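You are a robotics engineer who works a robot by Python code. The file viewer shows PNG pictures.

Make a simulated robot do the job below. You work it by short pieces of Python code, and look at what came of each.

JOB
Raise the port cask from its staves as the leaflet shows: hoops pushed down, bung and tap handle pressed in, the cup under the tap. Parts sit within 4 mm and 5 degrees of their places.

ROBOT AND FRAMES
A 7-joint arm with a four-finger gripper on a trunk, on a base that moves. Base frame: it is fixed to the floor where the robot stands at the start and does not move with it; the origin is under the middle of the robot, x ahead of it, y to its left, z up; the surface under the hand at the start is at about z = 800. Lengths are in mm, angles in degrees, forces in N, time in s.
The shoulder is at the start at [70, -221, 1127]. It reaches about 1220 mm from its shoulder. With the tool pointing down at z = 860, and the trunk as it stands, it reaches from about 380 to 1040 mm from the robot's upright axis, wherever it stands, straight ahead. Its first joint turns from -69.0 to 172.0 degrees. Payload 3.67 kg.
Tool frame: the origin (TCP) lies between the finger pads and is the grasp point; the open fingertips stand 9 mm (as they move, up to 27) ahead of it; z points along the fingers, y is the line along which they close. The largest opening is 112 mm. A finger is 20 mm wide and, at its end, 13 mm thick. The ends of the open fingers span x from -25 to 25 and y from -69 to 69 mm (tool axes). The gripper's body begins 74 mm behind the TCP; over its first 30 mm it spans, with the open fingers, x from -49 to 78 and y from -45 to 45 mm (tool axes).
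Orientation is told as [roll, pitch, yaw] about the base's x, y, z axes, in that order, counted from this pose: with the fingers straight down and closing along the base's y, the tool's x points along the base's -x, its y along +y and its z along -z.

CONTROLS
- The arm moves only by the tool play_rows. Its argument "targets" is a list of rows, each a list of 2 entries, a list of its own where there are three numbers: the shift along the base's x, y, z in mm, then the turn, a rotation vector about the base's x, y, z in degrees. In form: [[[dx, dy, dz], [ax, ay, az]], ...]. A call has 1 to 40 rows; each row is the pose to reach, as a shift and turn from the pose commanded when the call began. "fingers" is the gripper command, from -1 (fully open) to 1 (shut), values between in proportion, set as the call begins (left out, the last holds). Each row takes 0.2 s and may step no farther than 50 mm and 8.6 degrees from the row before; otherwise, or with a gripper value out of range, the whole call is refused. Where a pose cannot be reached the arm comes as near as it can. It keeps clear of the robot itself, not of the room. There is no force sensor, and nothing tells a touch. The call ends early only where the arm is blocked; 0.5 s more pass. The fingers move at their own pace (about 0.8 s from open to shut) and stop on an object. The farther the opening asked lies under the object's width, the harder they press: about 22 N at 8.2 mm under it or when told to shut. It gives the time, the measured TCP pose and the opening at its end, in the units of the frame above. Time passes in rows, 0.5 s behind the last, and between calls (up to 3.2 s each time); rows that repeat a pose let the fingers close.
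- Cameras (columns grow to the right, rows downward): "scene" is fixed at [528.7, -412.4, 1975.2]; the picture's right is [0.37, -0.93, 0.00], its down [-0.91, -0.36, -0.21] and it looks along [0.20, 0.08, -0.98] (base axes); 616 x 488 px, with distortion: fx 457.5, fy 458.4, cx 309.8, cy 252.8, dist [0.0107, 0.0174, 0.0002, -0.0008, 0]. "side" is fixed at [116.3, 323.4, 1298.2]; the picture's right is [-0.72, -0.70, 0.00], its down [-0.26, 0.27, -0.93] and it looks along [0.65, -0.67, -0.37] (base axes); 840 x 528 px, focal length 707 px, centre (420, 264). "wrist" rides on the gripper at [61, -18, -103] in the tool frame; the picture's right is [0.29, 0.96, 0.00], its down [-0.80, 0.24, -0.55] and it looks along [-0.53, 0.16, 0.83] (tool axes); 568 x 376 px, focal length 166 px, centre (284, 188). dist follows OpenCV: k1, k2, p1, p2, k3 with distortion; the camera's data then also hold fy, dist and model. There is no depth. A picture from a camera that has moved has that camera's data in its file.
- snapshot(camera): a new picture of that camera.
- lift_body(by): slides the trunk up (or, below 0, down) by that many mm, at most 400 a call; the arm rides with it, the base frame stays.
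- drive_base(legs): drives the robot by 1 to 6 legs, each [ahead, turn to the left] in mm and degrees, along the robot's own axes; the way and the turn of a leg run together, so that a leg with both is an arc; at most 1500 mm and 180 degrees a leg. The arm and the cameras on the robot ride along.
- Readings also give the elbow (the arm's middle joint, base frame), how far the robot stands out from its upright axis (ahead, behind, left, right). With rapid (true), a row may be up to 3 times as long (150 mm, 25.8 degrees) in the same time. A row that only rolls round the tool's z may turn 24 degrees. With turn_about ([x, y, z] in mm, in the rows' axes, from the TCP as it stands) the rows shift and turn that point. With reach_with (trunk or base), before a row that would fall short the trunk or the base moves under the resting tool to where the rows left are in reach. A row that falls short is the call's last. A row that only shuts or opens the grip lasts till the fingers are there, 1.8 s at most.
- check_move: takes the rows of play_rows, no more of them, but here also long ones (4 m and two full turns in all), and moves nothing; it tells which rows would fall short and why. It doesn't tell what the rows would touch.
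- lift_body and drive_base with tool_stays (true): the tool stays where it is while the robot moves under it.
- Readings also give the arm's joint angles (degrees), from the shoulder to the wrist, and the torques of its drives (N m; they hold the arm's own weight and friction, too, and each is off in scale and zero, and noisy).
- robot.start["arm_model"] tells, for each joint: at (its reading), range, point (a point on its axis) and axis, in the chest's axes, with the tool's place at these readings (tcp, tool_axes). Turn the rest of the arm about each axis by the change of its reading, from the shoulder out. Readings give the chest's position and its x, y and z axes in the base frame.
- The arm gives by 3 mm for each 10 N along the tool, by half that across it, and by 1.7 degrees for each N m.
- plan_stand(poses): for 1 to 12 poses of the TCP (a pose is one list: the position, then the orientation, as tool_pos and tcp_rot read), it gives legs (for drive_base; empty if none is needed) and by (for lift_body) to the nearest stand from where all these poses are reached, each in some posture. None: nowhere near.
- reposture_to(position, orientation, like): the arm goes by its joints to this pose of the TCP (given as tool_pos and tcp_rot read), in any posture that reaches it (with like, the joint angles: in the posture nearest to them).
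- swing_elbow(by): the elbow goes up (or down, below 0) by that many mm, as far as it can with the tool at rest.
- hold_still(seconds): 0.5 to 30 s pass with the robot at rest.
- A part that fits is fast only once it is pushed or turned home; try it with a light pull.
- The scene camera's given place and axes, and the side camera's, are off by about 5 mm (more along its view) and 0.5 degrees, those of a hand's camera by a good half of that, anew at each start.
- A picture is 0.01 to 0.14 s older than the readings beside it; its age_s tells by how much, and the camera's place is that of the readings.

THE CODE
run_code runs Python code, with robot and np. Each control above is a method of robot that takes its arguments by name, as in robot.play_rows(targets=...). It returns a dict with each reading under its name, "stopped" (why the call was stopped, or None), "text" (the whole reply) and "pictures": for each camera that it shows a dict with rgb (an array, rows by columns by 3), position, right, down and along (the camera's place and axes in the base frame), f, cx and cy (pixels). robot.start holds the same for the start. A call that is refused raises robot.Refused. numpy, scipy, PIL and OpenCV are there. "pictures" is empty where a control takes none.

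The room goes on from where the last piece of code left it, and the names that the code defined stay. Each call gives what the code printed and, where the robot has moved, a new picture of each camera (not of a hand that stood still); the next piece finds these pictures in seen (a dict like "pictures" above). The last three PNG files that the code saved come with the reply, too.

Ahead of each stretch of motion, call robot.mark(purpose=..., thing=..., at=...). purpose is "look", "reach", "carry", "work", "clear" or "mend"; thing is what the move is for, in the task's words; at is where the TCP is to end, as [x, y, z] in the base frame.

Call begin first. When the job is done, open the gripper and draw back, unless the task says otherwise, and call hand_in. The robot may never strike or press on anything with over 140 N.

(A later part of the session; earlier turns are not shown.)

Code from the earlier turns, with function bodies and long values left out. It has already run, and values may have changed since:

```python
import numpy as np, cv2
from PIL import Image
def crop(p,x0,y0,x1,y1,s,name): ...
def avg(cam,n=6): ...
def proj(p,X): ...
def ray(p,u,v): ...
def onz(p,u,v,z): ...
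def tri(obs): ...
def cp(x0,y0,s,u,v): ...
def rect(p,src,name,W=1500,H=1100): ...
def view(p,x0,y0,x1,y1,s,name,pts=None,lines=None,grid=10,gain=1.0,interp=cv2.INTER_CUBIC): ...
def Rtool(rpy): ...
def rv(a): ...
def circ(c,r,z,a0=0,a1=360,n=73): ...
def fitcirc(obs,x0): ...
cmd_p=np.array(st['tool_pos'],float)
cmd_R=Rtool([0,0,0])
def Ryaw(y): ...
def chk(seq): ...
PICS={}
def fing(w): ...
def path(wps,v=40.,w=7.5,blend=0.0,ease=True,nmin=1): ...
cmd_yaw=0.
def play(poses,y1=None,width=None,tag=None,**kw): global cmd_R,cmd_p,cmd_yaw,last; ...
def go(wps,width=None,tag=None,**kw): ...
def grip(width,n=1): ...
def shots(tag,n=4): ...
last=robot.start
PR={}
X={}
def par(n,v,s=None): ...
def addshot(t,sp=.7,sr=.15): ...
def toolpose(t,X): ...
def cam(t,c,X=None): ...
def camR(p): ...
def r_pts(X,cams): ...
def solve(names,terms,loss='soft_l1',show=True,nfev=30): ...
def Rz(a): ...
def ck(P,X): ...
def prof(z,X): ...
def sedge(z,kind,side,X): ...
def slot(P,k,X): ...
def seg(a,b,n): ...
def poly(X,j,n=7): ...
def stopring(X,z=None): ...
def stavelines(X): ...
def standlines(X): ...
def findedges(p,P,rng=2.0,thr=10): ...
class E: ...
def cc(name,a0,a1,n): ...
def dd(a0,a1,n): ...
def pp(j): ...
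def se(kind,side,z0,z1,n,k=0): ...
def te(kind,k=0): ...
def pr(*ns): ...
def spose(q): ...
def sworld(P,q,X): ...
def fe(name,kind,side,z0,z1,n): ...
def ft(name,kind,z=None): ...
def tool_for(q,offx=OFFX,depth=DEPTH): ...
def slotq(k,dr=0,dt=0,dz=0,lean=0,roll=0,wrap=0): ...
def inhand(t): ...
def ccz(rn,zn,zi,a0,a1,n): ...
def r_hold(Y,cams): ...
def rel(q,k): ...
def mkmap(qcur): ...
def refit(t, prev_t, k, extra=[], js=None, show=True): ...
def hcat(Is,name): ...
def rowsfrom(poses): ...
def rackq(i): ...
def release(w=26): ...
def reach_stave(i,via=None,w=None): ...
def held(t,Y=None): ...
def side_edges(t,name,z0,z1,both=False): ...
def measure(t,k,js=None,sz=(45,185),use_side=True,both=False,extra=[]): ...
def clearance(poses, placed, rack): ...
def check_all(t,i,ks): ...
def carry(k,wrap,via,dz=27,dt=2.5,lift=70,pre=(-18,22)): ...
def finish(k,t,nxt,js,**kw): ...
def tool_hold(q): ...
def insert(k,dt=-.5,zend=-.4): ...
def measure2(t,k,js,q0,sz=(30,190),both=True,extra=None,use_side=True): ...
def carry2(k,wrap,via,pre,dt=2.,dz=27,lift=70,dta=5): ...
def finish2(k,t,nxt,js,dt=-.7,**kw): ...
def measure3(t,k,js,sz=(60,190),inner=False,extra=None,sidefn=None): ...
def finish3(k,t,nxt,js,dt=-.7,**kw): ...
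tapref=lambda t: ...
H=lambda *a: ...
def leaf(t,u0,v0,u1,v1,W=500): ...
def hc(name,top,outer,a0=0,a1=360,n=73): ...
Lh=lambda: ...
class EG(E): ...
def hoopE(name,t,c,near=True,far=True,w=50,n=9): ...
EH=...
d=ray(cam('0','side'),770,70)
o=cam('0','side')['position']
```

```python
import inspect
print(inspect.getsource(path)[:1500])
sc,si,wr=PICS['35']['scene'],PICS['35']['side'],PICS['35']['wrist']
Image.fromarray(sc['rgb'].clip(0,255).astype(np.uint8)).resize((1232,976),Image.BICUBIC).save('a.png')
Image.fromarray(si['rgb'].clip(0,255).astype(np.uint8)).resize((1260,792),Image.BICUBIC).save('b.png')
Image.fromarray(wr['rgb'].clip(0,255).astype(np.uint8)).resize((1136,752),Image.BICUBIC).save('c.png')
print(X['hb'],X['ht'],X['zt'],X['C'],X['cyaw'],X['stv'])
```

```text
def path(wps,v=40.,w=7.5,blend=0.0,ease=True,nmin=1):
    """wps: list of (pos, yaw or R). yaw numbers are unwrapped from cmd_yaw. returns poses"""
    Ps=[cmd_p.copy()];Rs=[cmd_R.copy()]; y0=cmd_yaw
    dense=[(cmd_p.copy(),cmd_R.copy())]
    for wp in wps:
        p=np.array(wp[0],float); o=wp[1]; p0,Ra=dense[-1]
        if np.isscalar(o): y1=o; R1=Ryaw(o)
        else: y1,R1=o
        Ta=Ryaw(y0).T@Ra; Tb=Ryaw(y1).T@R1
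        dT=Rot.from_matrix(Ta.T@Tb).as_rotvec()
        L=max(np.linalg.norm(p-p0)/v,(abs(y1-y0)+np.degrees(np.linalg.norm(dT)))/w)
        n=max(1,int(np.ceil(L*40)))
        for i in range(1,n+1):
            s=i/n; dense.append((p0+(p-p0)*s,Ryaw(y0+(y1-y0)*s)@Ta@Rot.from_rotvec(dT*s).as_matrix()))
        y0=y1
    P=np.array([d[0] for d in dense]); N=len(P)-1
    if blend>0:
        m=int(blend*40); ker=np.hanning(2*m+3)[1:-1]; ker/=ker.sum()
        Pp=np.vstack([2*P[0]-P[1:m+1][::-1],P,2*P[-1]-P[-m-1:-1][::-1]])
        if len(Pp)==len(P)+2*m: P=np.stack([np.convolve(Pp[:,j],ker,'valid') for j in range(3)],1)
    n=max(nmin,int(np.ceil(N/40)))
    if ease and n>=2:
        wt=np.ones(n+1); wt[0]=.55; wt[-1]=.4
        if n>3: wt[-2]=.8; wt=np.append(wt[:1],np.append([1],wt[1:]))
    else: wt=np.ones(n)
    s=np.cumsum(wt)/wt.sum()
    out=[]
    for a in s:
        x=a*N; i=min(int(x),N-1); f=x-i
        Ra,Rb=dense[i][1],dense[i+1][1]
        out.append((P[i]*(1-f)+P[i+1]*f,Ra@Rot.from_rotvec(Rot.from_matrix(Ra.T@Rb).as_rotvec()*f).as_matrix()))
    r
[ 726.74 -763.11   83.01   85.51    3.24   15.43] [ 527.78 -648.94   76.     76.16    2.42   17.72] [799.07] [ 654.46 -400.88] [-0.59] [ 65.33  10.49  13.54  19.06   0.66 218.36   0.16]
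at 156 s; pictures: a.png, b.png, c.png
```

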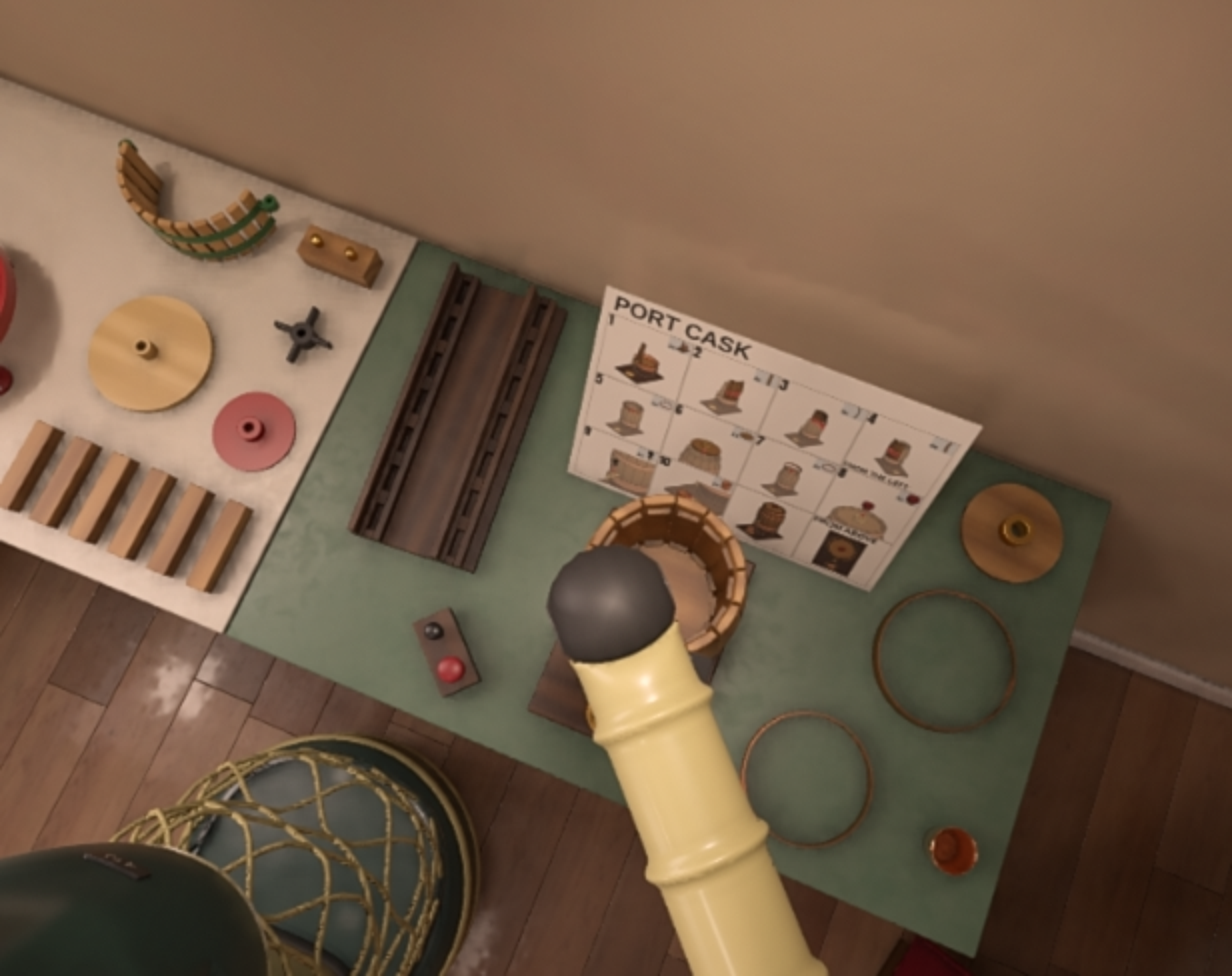

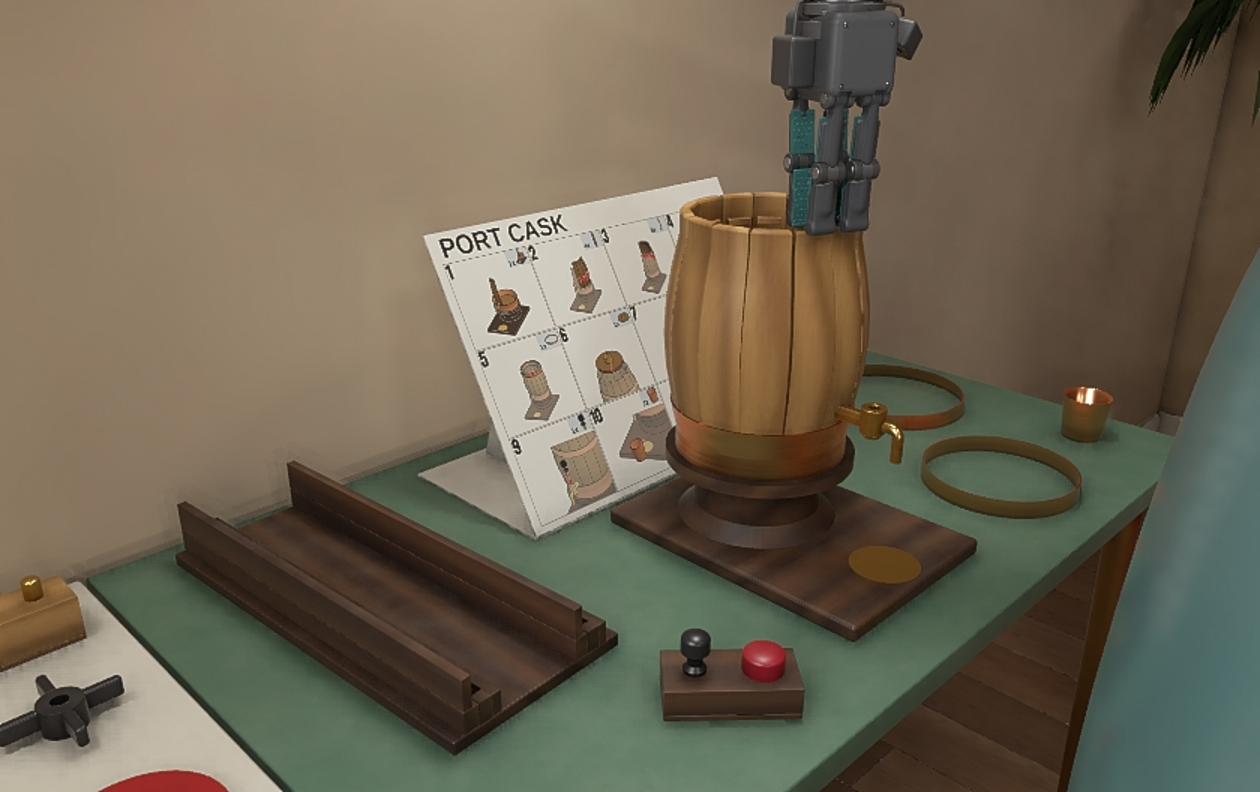

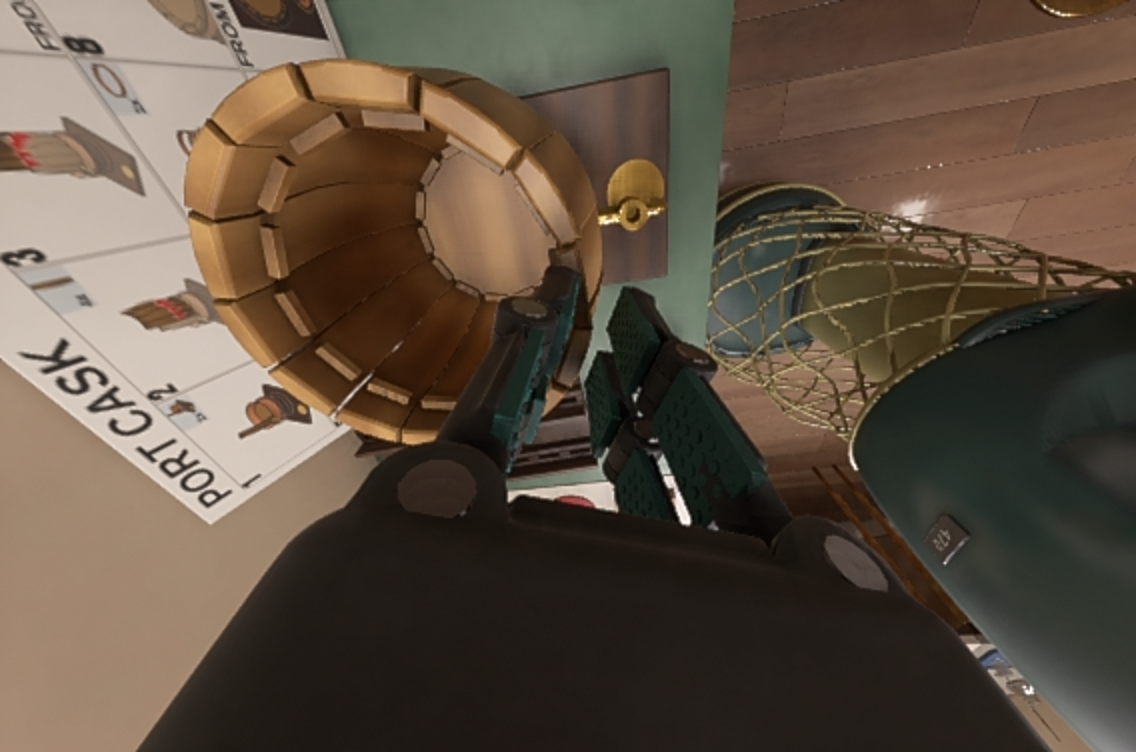

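```python
def Rlean(yaw,a): return Ryaw(yaw)@rv([-a,0,0])
def nrm(phi): return np.array([np.cos(np.radians(phi)),np.sin(np.radians(phi)),0.])
phi=150; R=Rlean(phi-90,9); print(R.round(3), nrm(phi))
hbc=np.array([*X['hb'][:2],0])
pg=hbc+80.1*nrm(phi)+[1.2,0.2,829.6]
pre=pg+[0,0,50]
wps=[(cmd_p+[0,0,45],cmd_yaw),([600,-500,1175],(62,Rlean(62,3))),([640,-660,1050],(60,Rlean(60,8))),(pre+[0,0,50],(60,R)),(pre,(60,R))]
poses,y1=path(wps,v=42,blend=0.8)
print(np.array([p for p,_ in poses]).round(0))
print(robot.check_move(targets=rowsfrom(poses))['text'])
```

```text
[[-0.5  -0.85 -0.14]
 [-0.87  0.49  0.08]
 [ 0.    0.16 -0.99]] [-0.87  0.5   0.  ]
[[ 585. -380. 1151.]
 [ 587. -394. 1175.]
 [ 592. -431. 1175.]
 [ 596. -469. 1175.]
 [ 601. -505. 1170.]
 [ 609. -534. 1148.]
 [ 616. -564. 1125.]
 [ 623. -593. 1102.]
 [ 631. -623. 1079.]
 [ 638. -651. 1056.]
 [ 644. -673. 1026.]
 [ 649. -690.  992.]
 [ 654. -708.  959.]
 [ 658. -721.  925.]
 [ 659. -723.  895.]
 [ 659. -723.  880.]]
every row is in reach
at 156 s; pictures: scene, wrist, side
```

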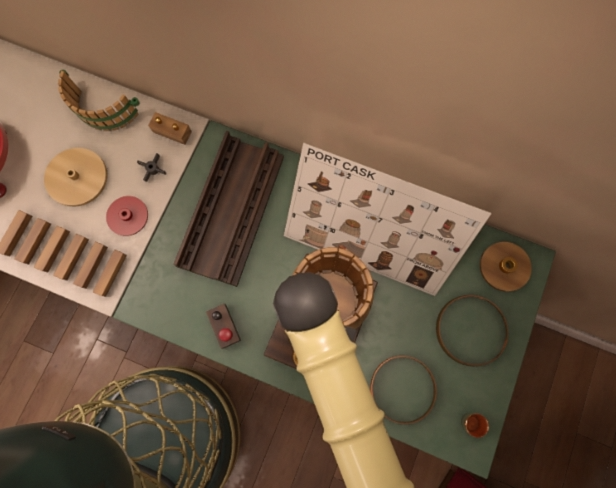

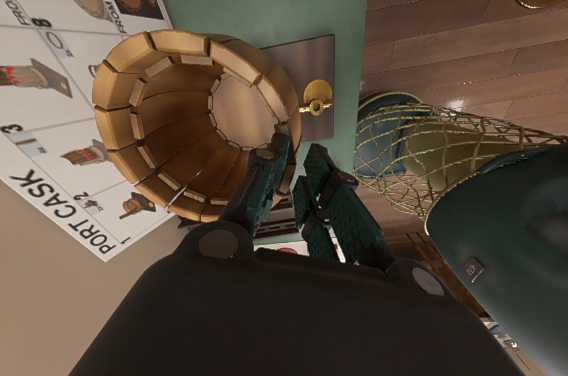

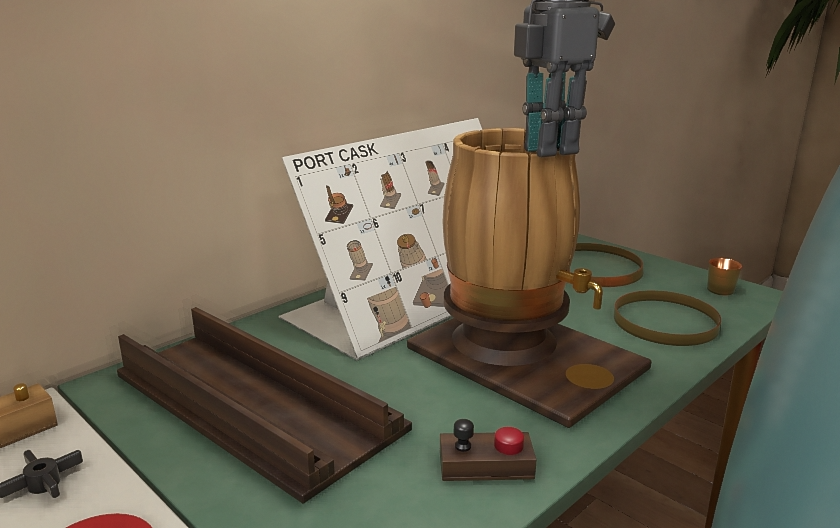

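```python
robot.mark(purpose='reach',thing='wide hoop',at=[float(a) for a in pg])
play(poses,y1,width=26)
shots('36'); addshot('36')
c=cam('36','wrist')
L=[hc('hb',t_,o_)(X) for t_ in (0,1) for o_ in (0,1)]
view(c,0,0,568,376,2.2,'a.png',lines=L,grid=50)
```

```text
t=160.6 cmd [ 658.6 -722.9  879.6] err [-2.1  1.8  1.5] rot err [-0.17  0.1   0.1 ] w 25.4 j [130.9, 73.4, 34.9, 83.4, -73.0, -83.9, -57.7]
at 161 s; pictures: scene, wrist, side, a.png
```

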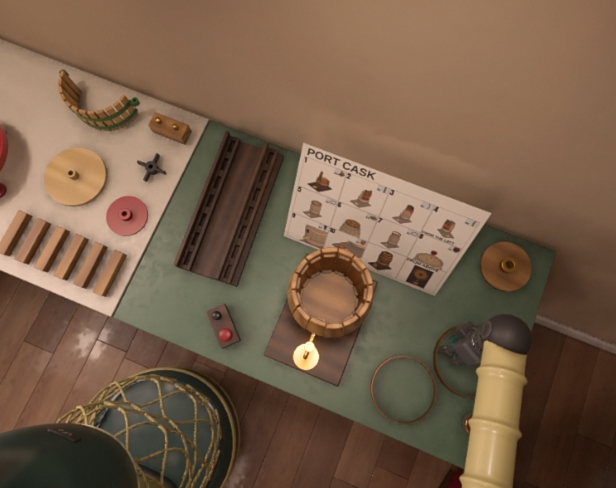

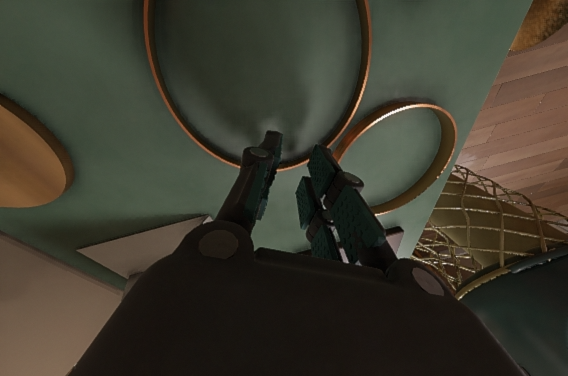

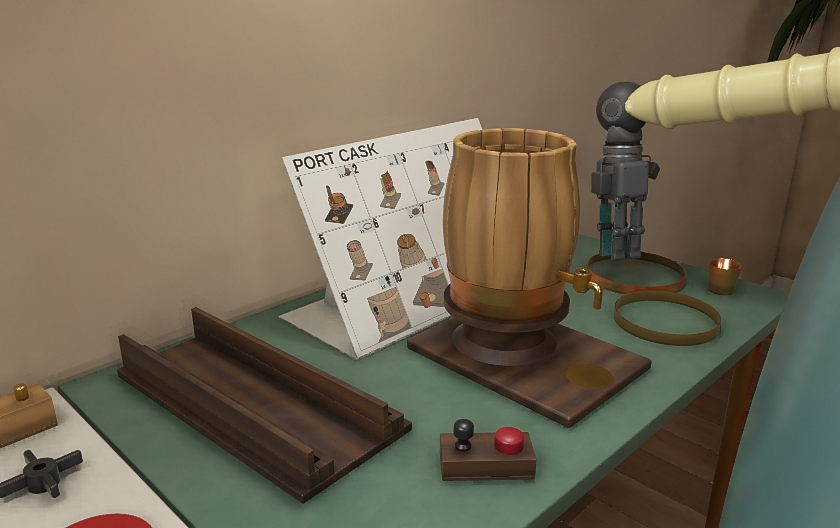

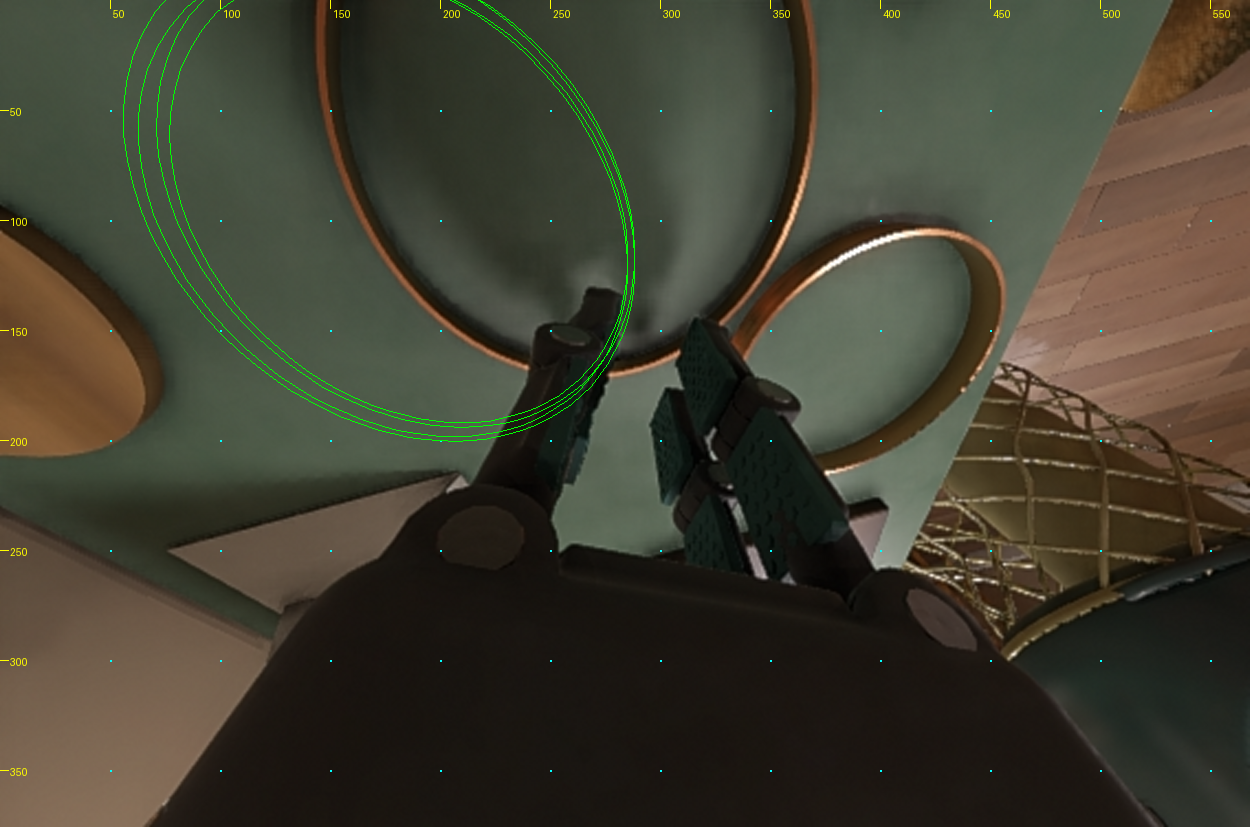

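```python
print(last['text'])
L=[hc('hb',1,1)(X),hc('ht',1,1)(X)]
hcat([view(cam('35','scene'),360,220,570,470,3,None,lines=L,grid=20),view(cam('36','scene'),360,220,570,470,3,None,lines=L,grid=20)],'a.png')
hcat([view(cam('35','side'),560,200,780,360,3,None,lines=L,grid=20),view(cam('36','side'),560,200,780,360,3,None,lines=L,grid=20)],'b.png')
```

```text
time: 160.6
tool_pos: [656.5, -721.1, 881.1]
tcp_rot: [9.0, 0.2, 60.1]
width: 25.4
joint angles: [130.9, 73.4, 34.9, 83.4, -73.0, -83.9, -57.7]
joint torques: [30.6, -19.31, 17.76, -4.77, 0.09, -0.27, -0.08]
elbow: [217.9, -713.5, 1212.7]
joints allow a turn about the tool's z of: [310.0, -110.0]
trunk travel left (down, up): [-575.0, 265.0]
robot x, y, heading: [-4.0, -1.5, -0.0]
stands out: [732.0, 280.0, 300.0, 822.0]
chest position: [-0.4, -13.0, 1125.5]
chest axes: [[1.0, 0.0, -0.0002], [0.0, 0.9999, 0.012], [0.0002, -0.012, 0.9999]]
at 161 s; pictures: a.png, b.png
```

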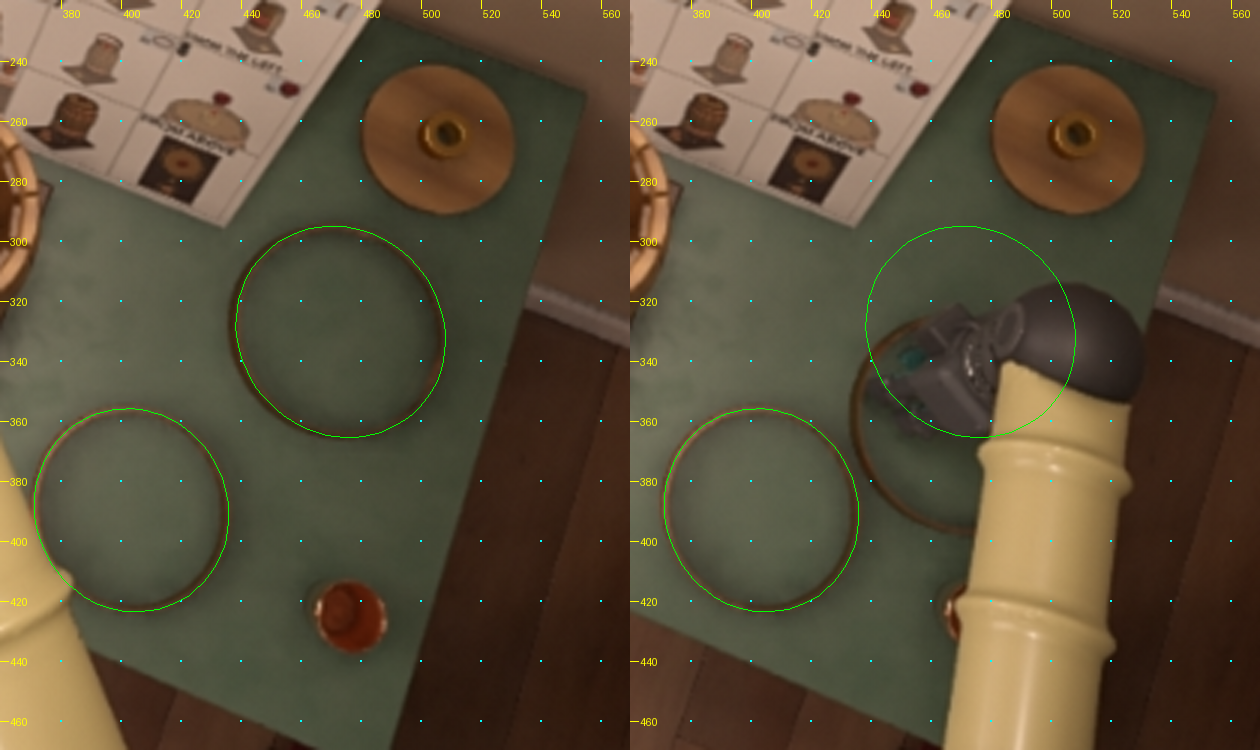

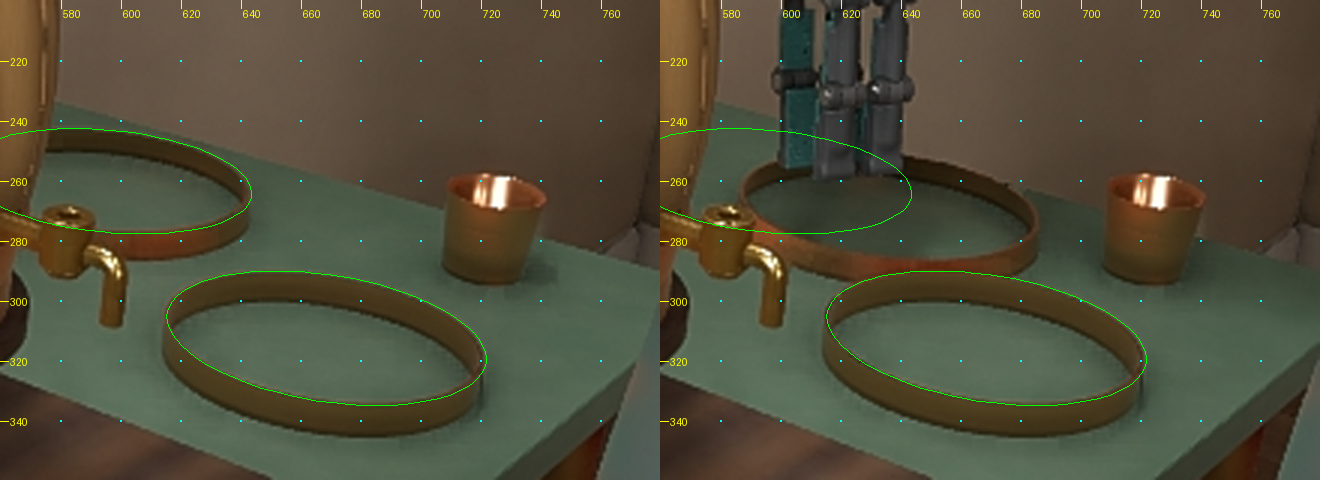

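```python
hb_old=X['hb'].copy()
c=cam('36','wrist')
P=np.array([onz(c,u,v,814.5) for u,v in [(144,30),(152,70),(170,112),(200,148),(230,165),(290,168),(335,143),(355,110),(368,65),(370,30)]])
A=np.c_[2*P[:,:2],np.ones(len(P))]; s=np.linalg.lstsq(A,(P[:,:2]**2).sum(1),rcond=None)[0]; print(s[:2],np.sqrt(s[2]+s[0]**2+s[1]**2))
X['hb'][:2]=s[:2]; PR['hb']=(X['hb'].copy(),np.array([20,20,1,1,1,1.]))
L=[hc(n_,t_,o_)(X) for t_ in (0,1) for o_ in (0,1) for n_ in ('hb','ht')]
view(c,130,0,470,230,3.6,'a.png',lines=L,grid=50,gain=1.4)
view(c,130,0,470,230,3.6,'c.png',grid=50,gain=1.4)
hcat([view(cam('36','scene'),420,310,510,410,5,None,lines=L,grid=20),view(cam('36','side'),570,220,700,310,5,None,lines=L,grid=20)],'b.png')
```

```text
[ 652.15 -778.35] 85.91108862209838
at 161 s; pictures: a.png, c.png, b.png
```

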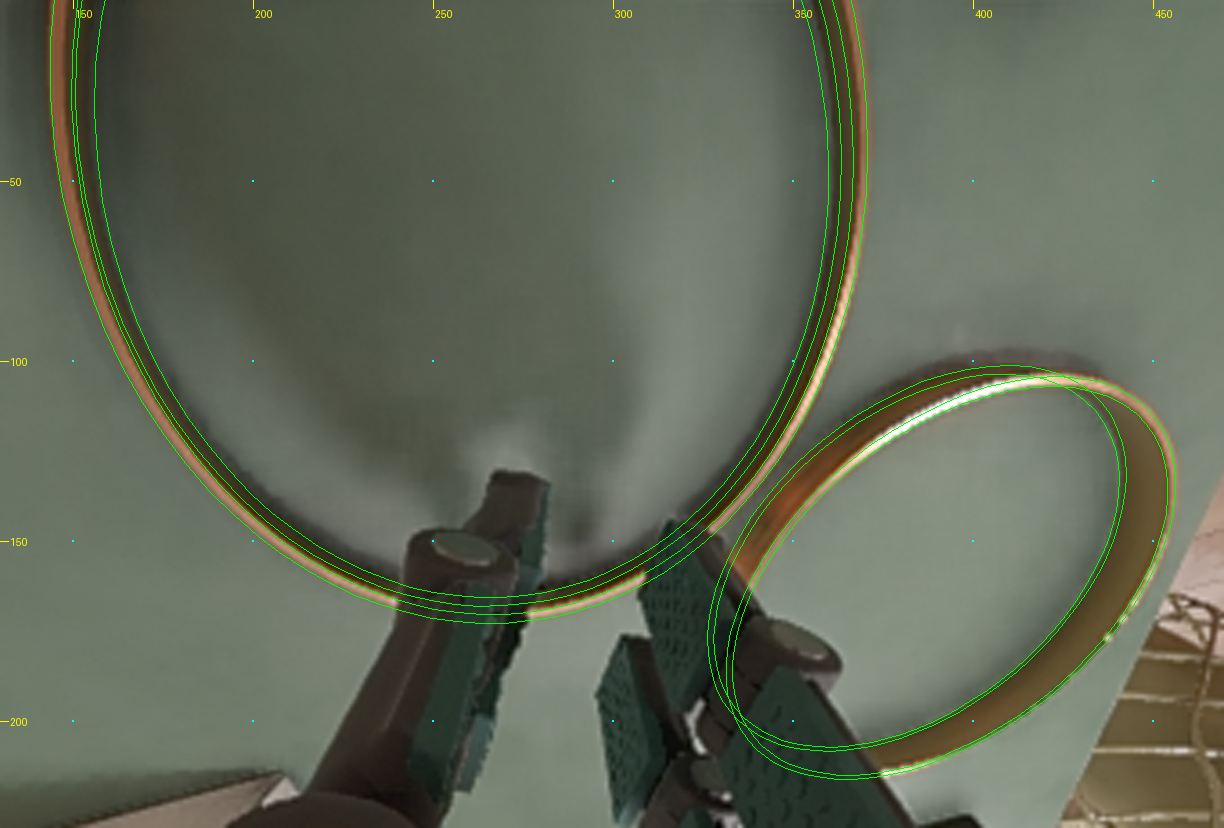

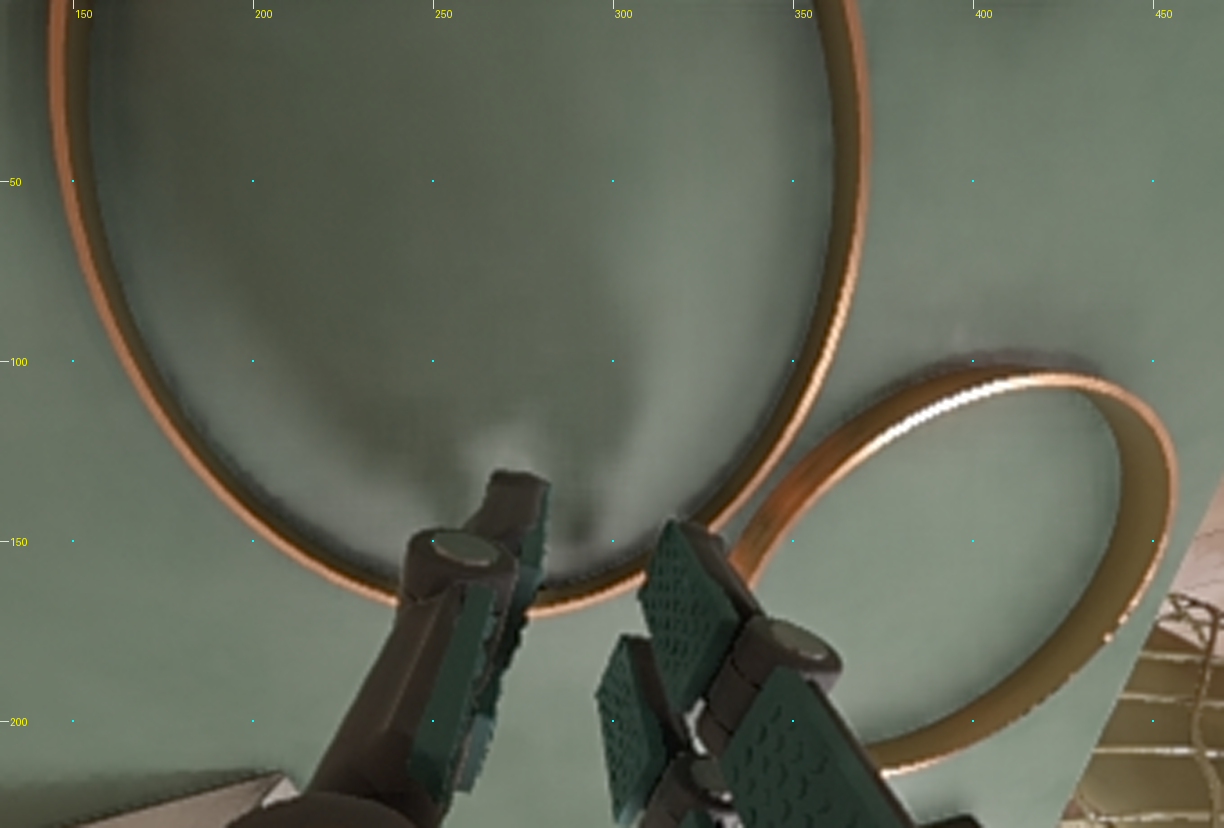

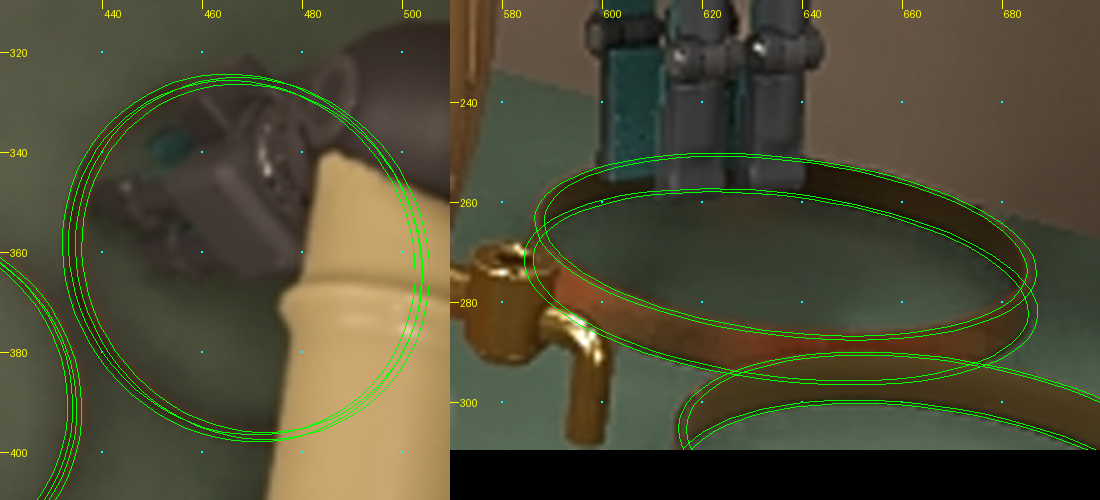

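```python
def hA(name,top,outer,a0,a1,n): return hc(name,top,outer,a0,a1,n)
terms=[EG('36','wrist',hA('hb',1,1,-45,65,18)),EG('36','wrist',hA('hb',1,1,140,200,12)),
       E('36','wrist',hA('hb',1,0,-45,65,18),0.4,6),E('36','wrist',hA('hb',1,0,140,200,12),0.4,6),
       EG('36','wrist',hA('hb',0,0,-45,65,18)),EG('36','wrist',hA('hb',0,0,140,200,12))]
for rng in (2,1.5):
    for t_ in terms: t_.find(rng)
    solve(['hb'],terms)
t2=[EG('36','wrist',hA('ht',1,1,170,250,12)),EG('36','wrist',hA('ht',0,0,150,230,12)),EG('36','wrist',hA('ht',1,0,-70,0,12))]
htold=X['ht'].copy()
for t_ in t2: t_.find(2)
print([np.round(t_(X,lambda t,c:cam(t,c)),1) for t_ in t2])
L=[hc(n_,t_,o_)(X) for t_,o_ in ((1,1),(1,0),(0,0)) for n_ in ('hb',)]
view(c,130,0,400,190,4.5,'a.png',lines=L,grid=50,gain=1.4)
```

```text
rms 0.5637341206490863 77
hb [ 651.81 -779.36   83.39   86.08    2.57   16.03] +- [0.05 0.12 0.37 0.08 0.1  0.72]
rms 0.556970647893268 81
hb [ 651.73 -779.47   83.54   86.24    2.51   15.92] +- [0.05 0.11 0.37 0.07 0.09 0.71]
[array([-1.8, -1.8, -1.8, -1.4, -1.8, -1.8, -1.8, -1.8, -2.1, -1.8, -2.5, -2.5]), array([-0.7, -0.4, -1.4, -0.4, -1.1, -1.1, -0.7, -1.4, -1.4, -1.8, -1.8]), array([ 1.8,  0.7,  0. , -0.4, -0.7, -0.4,  0. ,  0.7, -2.9])]
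at 161 s; pictures: a.png
```

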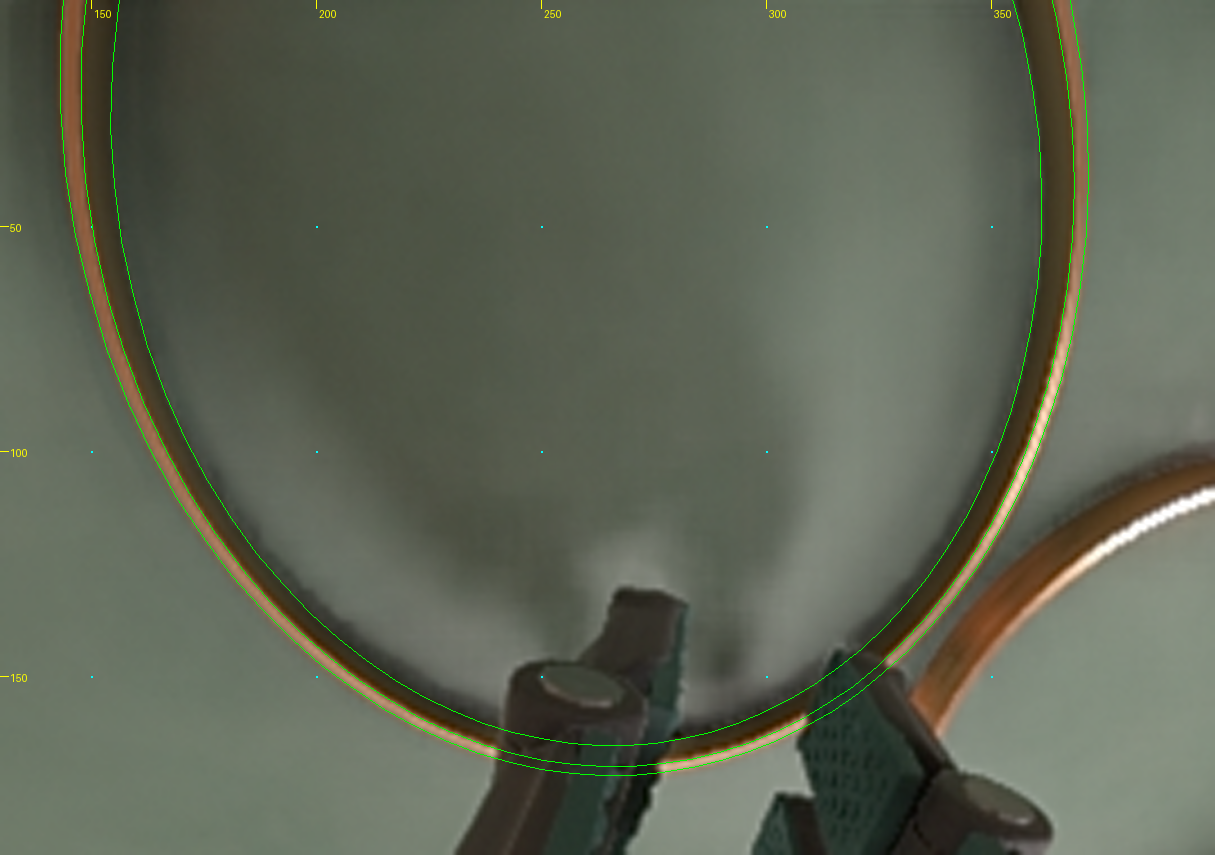

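```python
phi=180; R=Rlean(phi-90,9.5)
hbc=np.array([*X['hb'][:2],0])
pg=hbc+80.3*nrm(phi)+[1.2,0.0,830.0]
robot.mark(purpose='reach',thing='wide hoop',at=[float(a) for a in pg])
p1,y1=path([(pg+[3,0,32],(90,R))],v=30,w=7.5)
poses=p1+[(pg+[2.5,0,20],R),(pg+[1,0,8],R),(pg,R)]
print(robot.check_move(targets=rowsfrom(poses))['text'])
play(poses,y1)
shots('37'); addshot('37')
c=cam('37','wrist')
L=[hc('hb',t_,o_)(X) for t_,o_ in ((1,1),(1,0),(0,0))]
view(c,0,0,568,376,2.2,'a.png',lines=L,grid=50,gain=1.3)
view(cam('37','side'),570,200,760,320,6,'b.png',lines=L,grid=20)
```

```text
every row is in reach
t=163.6 cmd [ 572.6 -779.5  830. ] err [-1.9  0.9 -0.7] rot err [ 0.   0.2 -0.1] w 25.4 j [137.2, 85.1, 31.5, 89.0, -86.8, -88.4, -88.2]
at 164 s; pictures: scene, wrist, side, a.png, b.png
```

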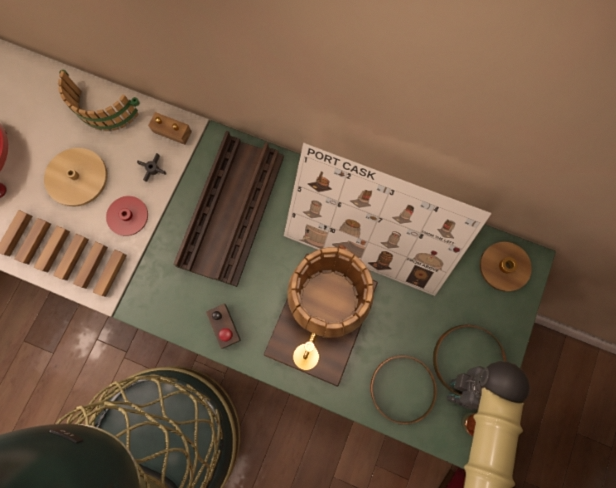

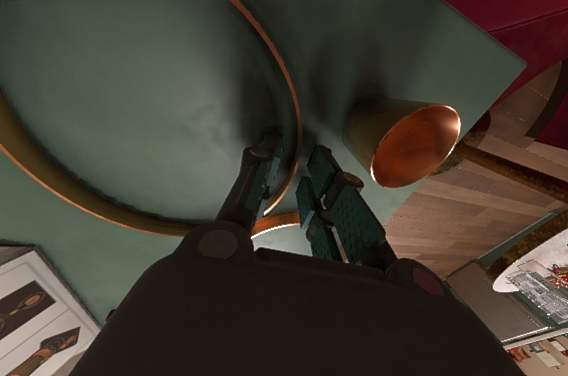

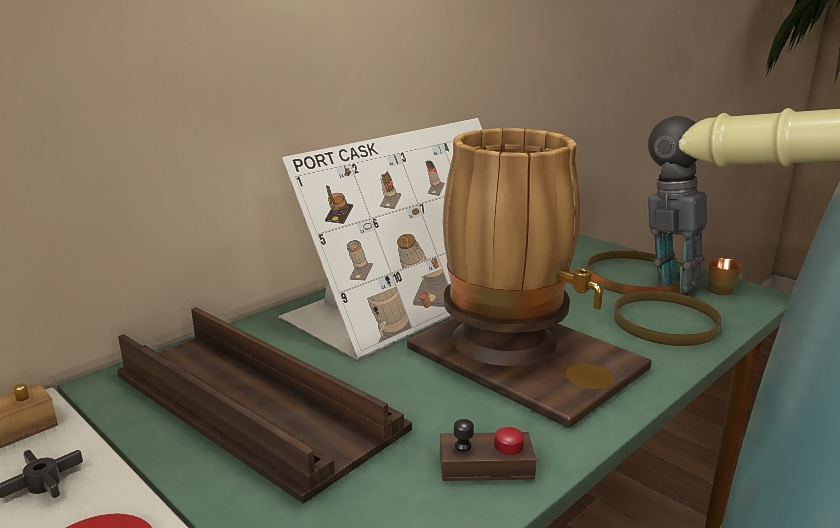

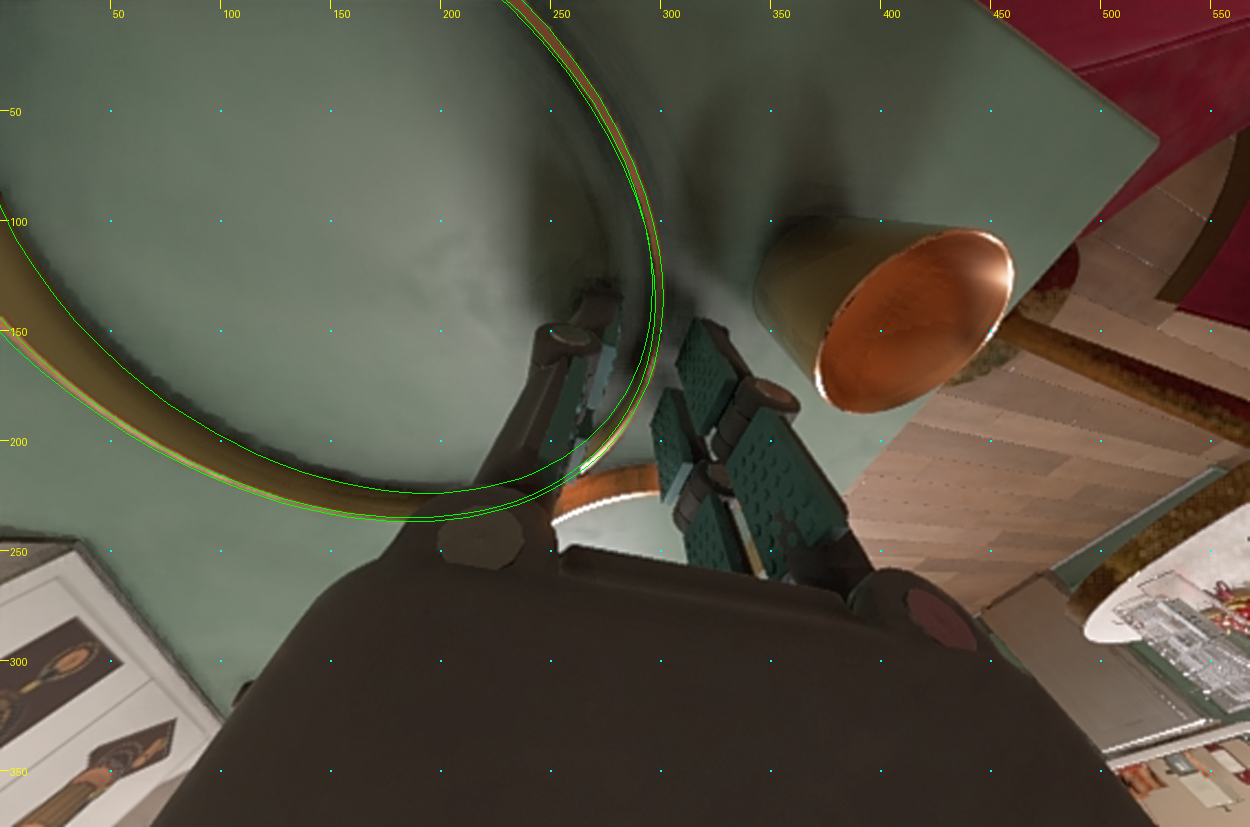

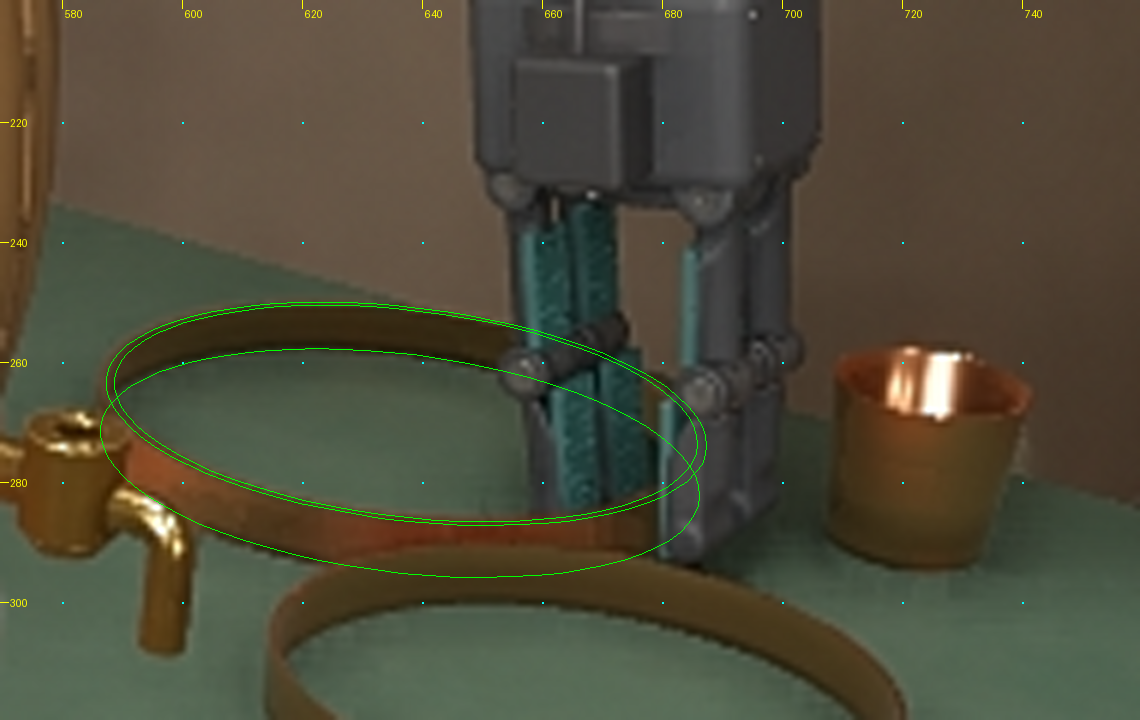

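```python
grip(0)
gp_pose=(np.array(last['tool_pos']),cmd_p.copy(),cmd_R.copy())
robot.mark(purpose='carry',thing='wide hoop',at=[575.,-401.,1129.])
play([(cmd_p+[0,0,z_],cmd_R.copy()) for z_ in (6,20,42,60)])
shots('38'); addshot('38')
# hoop in tool frame
p0=gp_pose[1]+[-1.3,0,0]; R0=gp_pose[2]
Hc0=R0.T@(np.array([*X['hb'][:2],X['zt'][0]])-p0); HR0=R0.T
par('hin',[0]*6,[3,3,3,4,4,4])
def hh(t,name,top,outer,a0=0,a1=360,n=73,key='hin'):
    def f(X):
        _,_,rt,rb,th,h=X[name]; P=circ([0,0],(rt if top else rb)+(th if outer else 0),h if top else 0,a0,a1,n)
        Q=P@HR0.T+Hc0; d=X[key]; g=np.array([0,0,20.])
        Q=(Q-g)@rv(d[3:]).T+g+d[:3]
        tp,tR=toolpose(t,X); return Q@tR.T+tp
    return f
L=[hh('38','hb',t_,o_)(X) for t_,o_ in ((1,1),(1,0),(0,0))]
view(cam('38','wrist'),0,0,360,260,3.4,'a.png',lines=L,grid=50,gain=1.3)
view(cam('38','side'),570,170,760,320,6,'b.png',lines=L,grid=20)
```

```text
t=164.1 cmd [ 572.6 -779.5  830. ] err [-2.1  0.2 -0.4] rot err [ 0.   0.2 -0.1] w 5.7 j [137.1, 85.2, 31.5, 88.6, -86.7, -88.2, -88.6]
t=166.1 cmd [ 572.6 -779.5  890. ] err [-2.3  1.3 -0.8] rot err [ 0.   0.4 -0.1] w 5.7 j [142.3, 86.1, 34.0, 90.2, -87.7, -96.0, -87.5]
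at 166 s; pictures: scene, wrist, side, a.png, b.png
```

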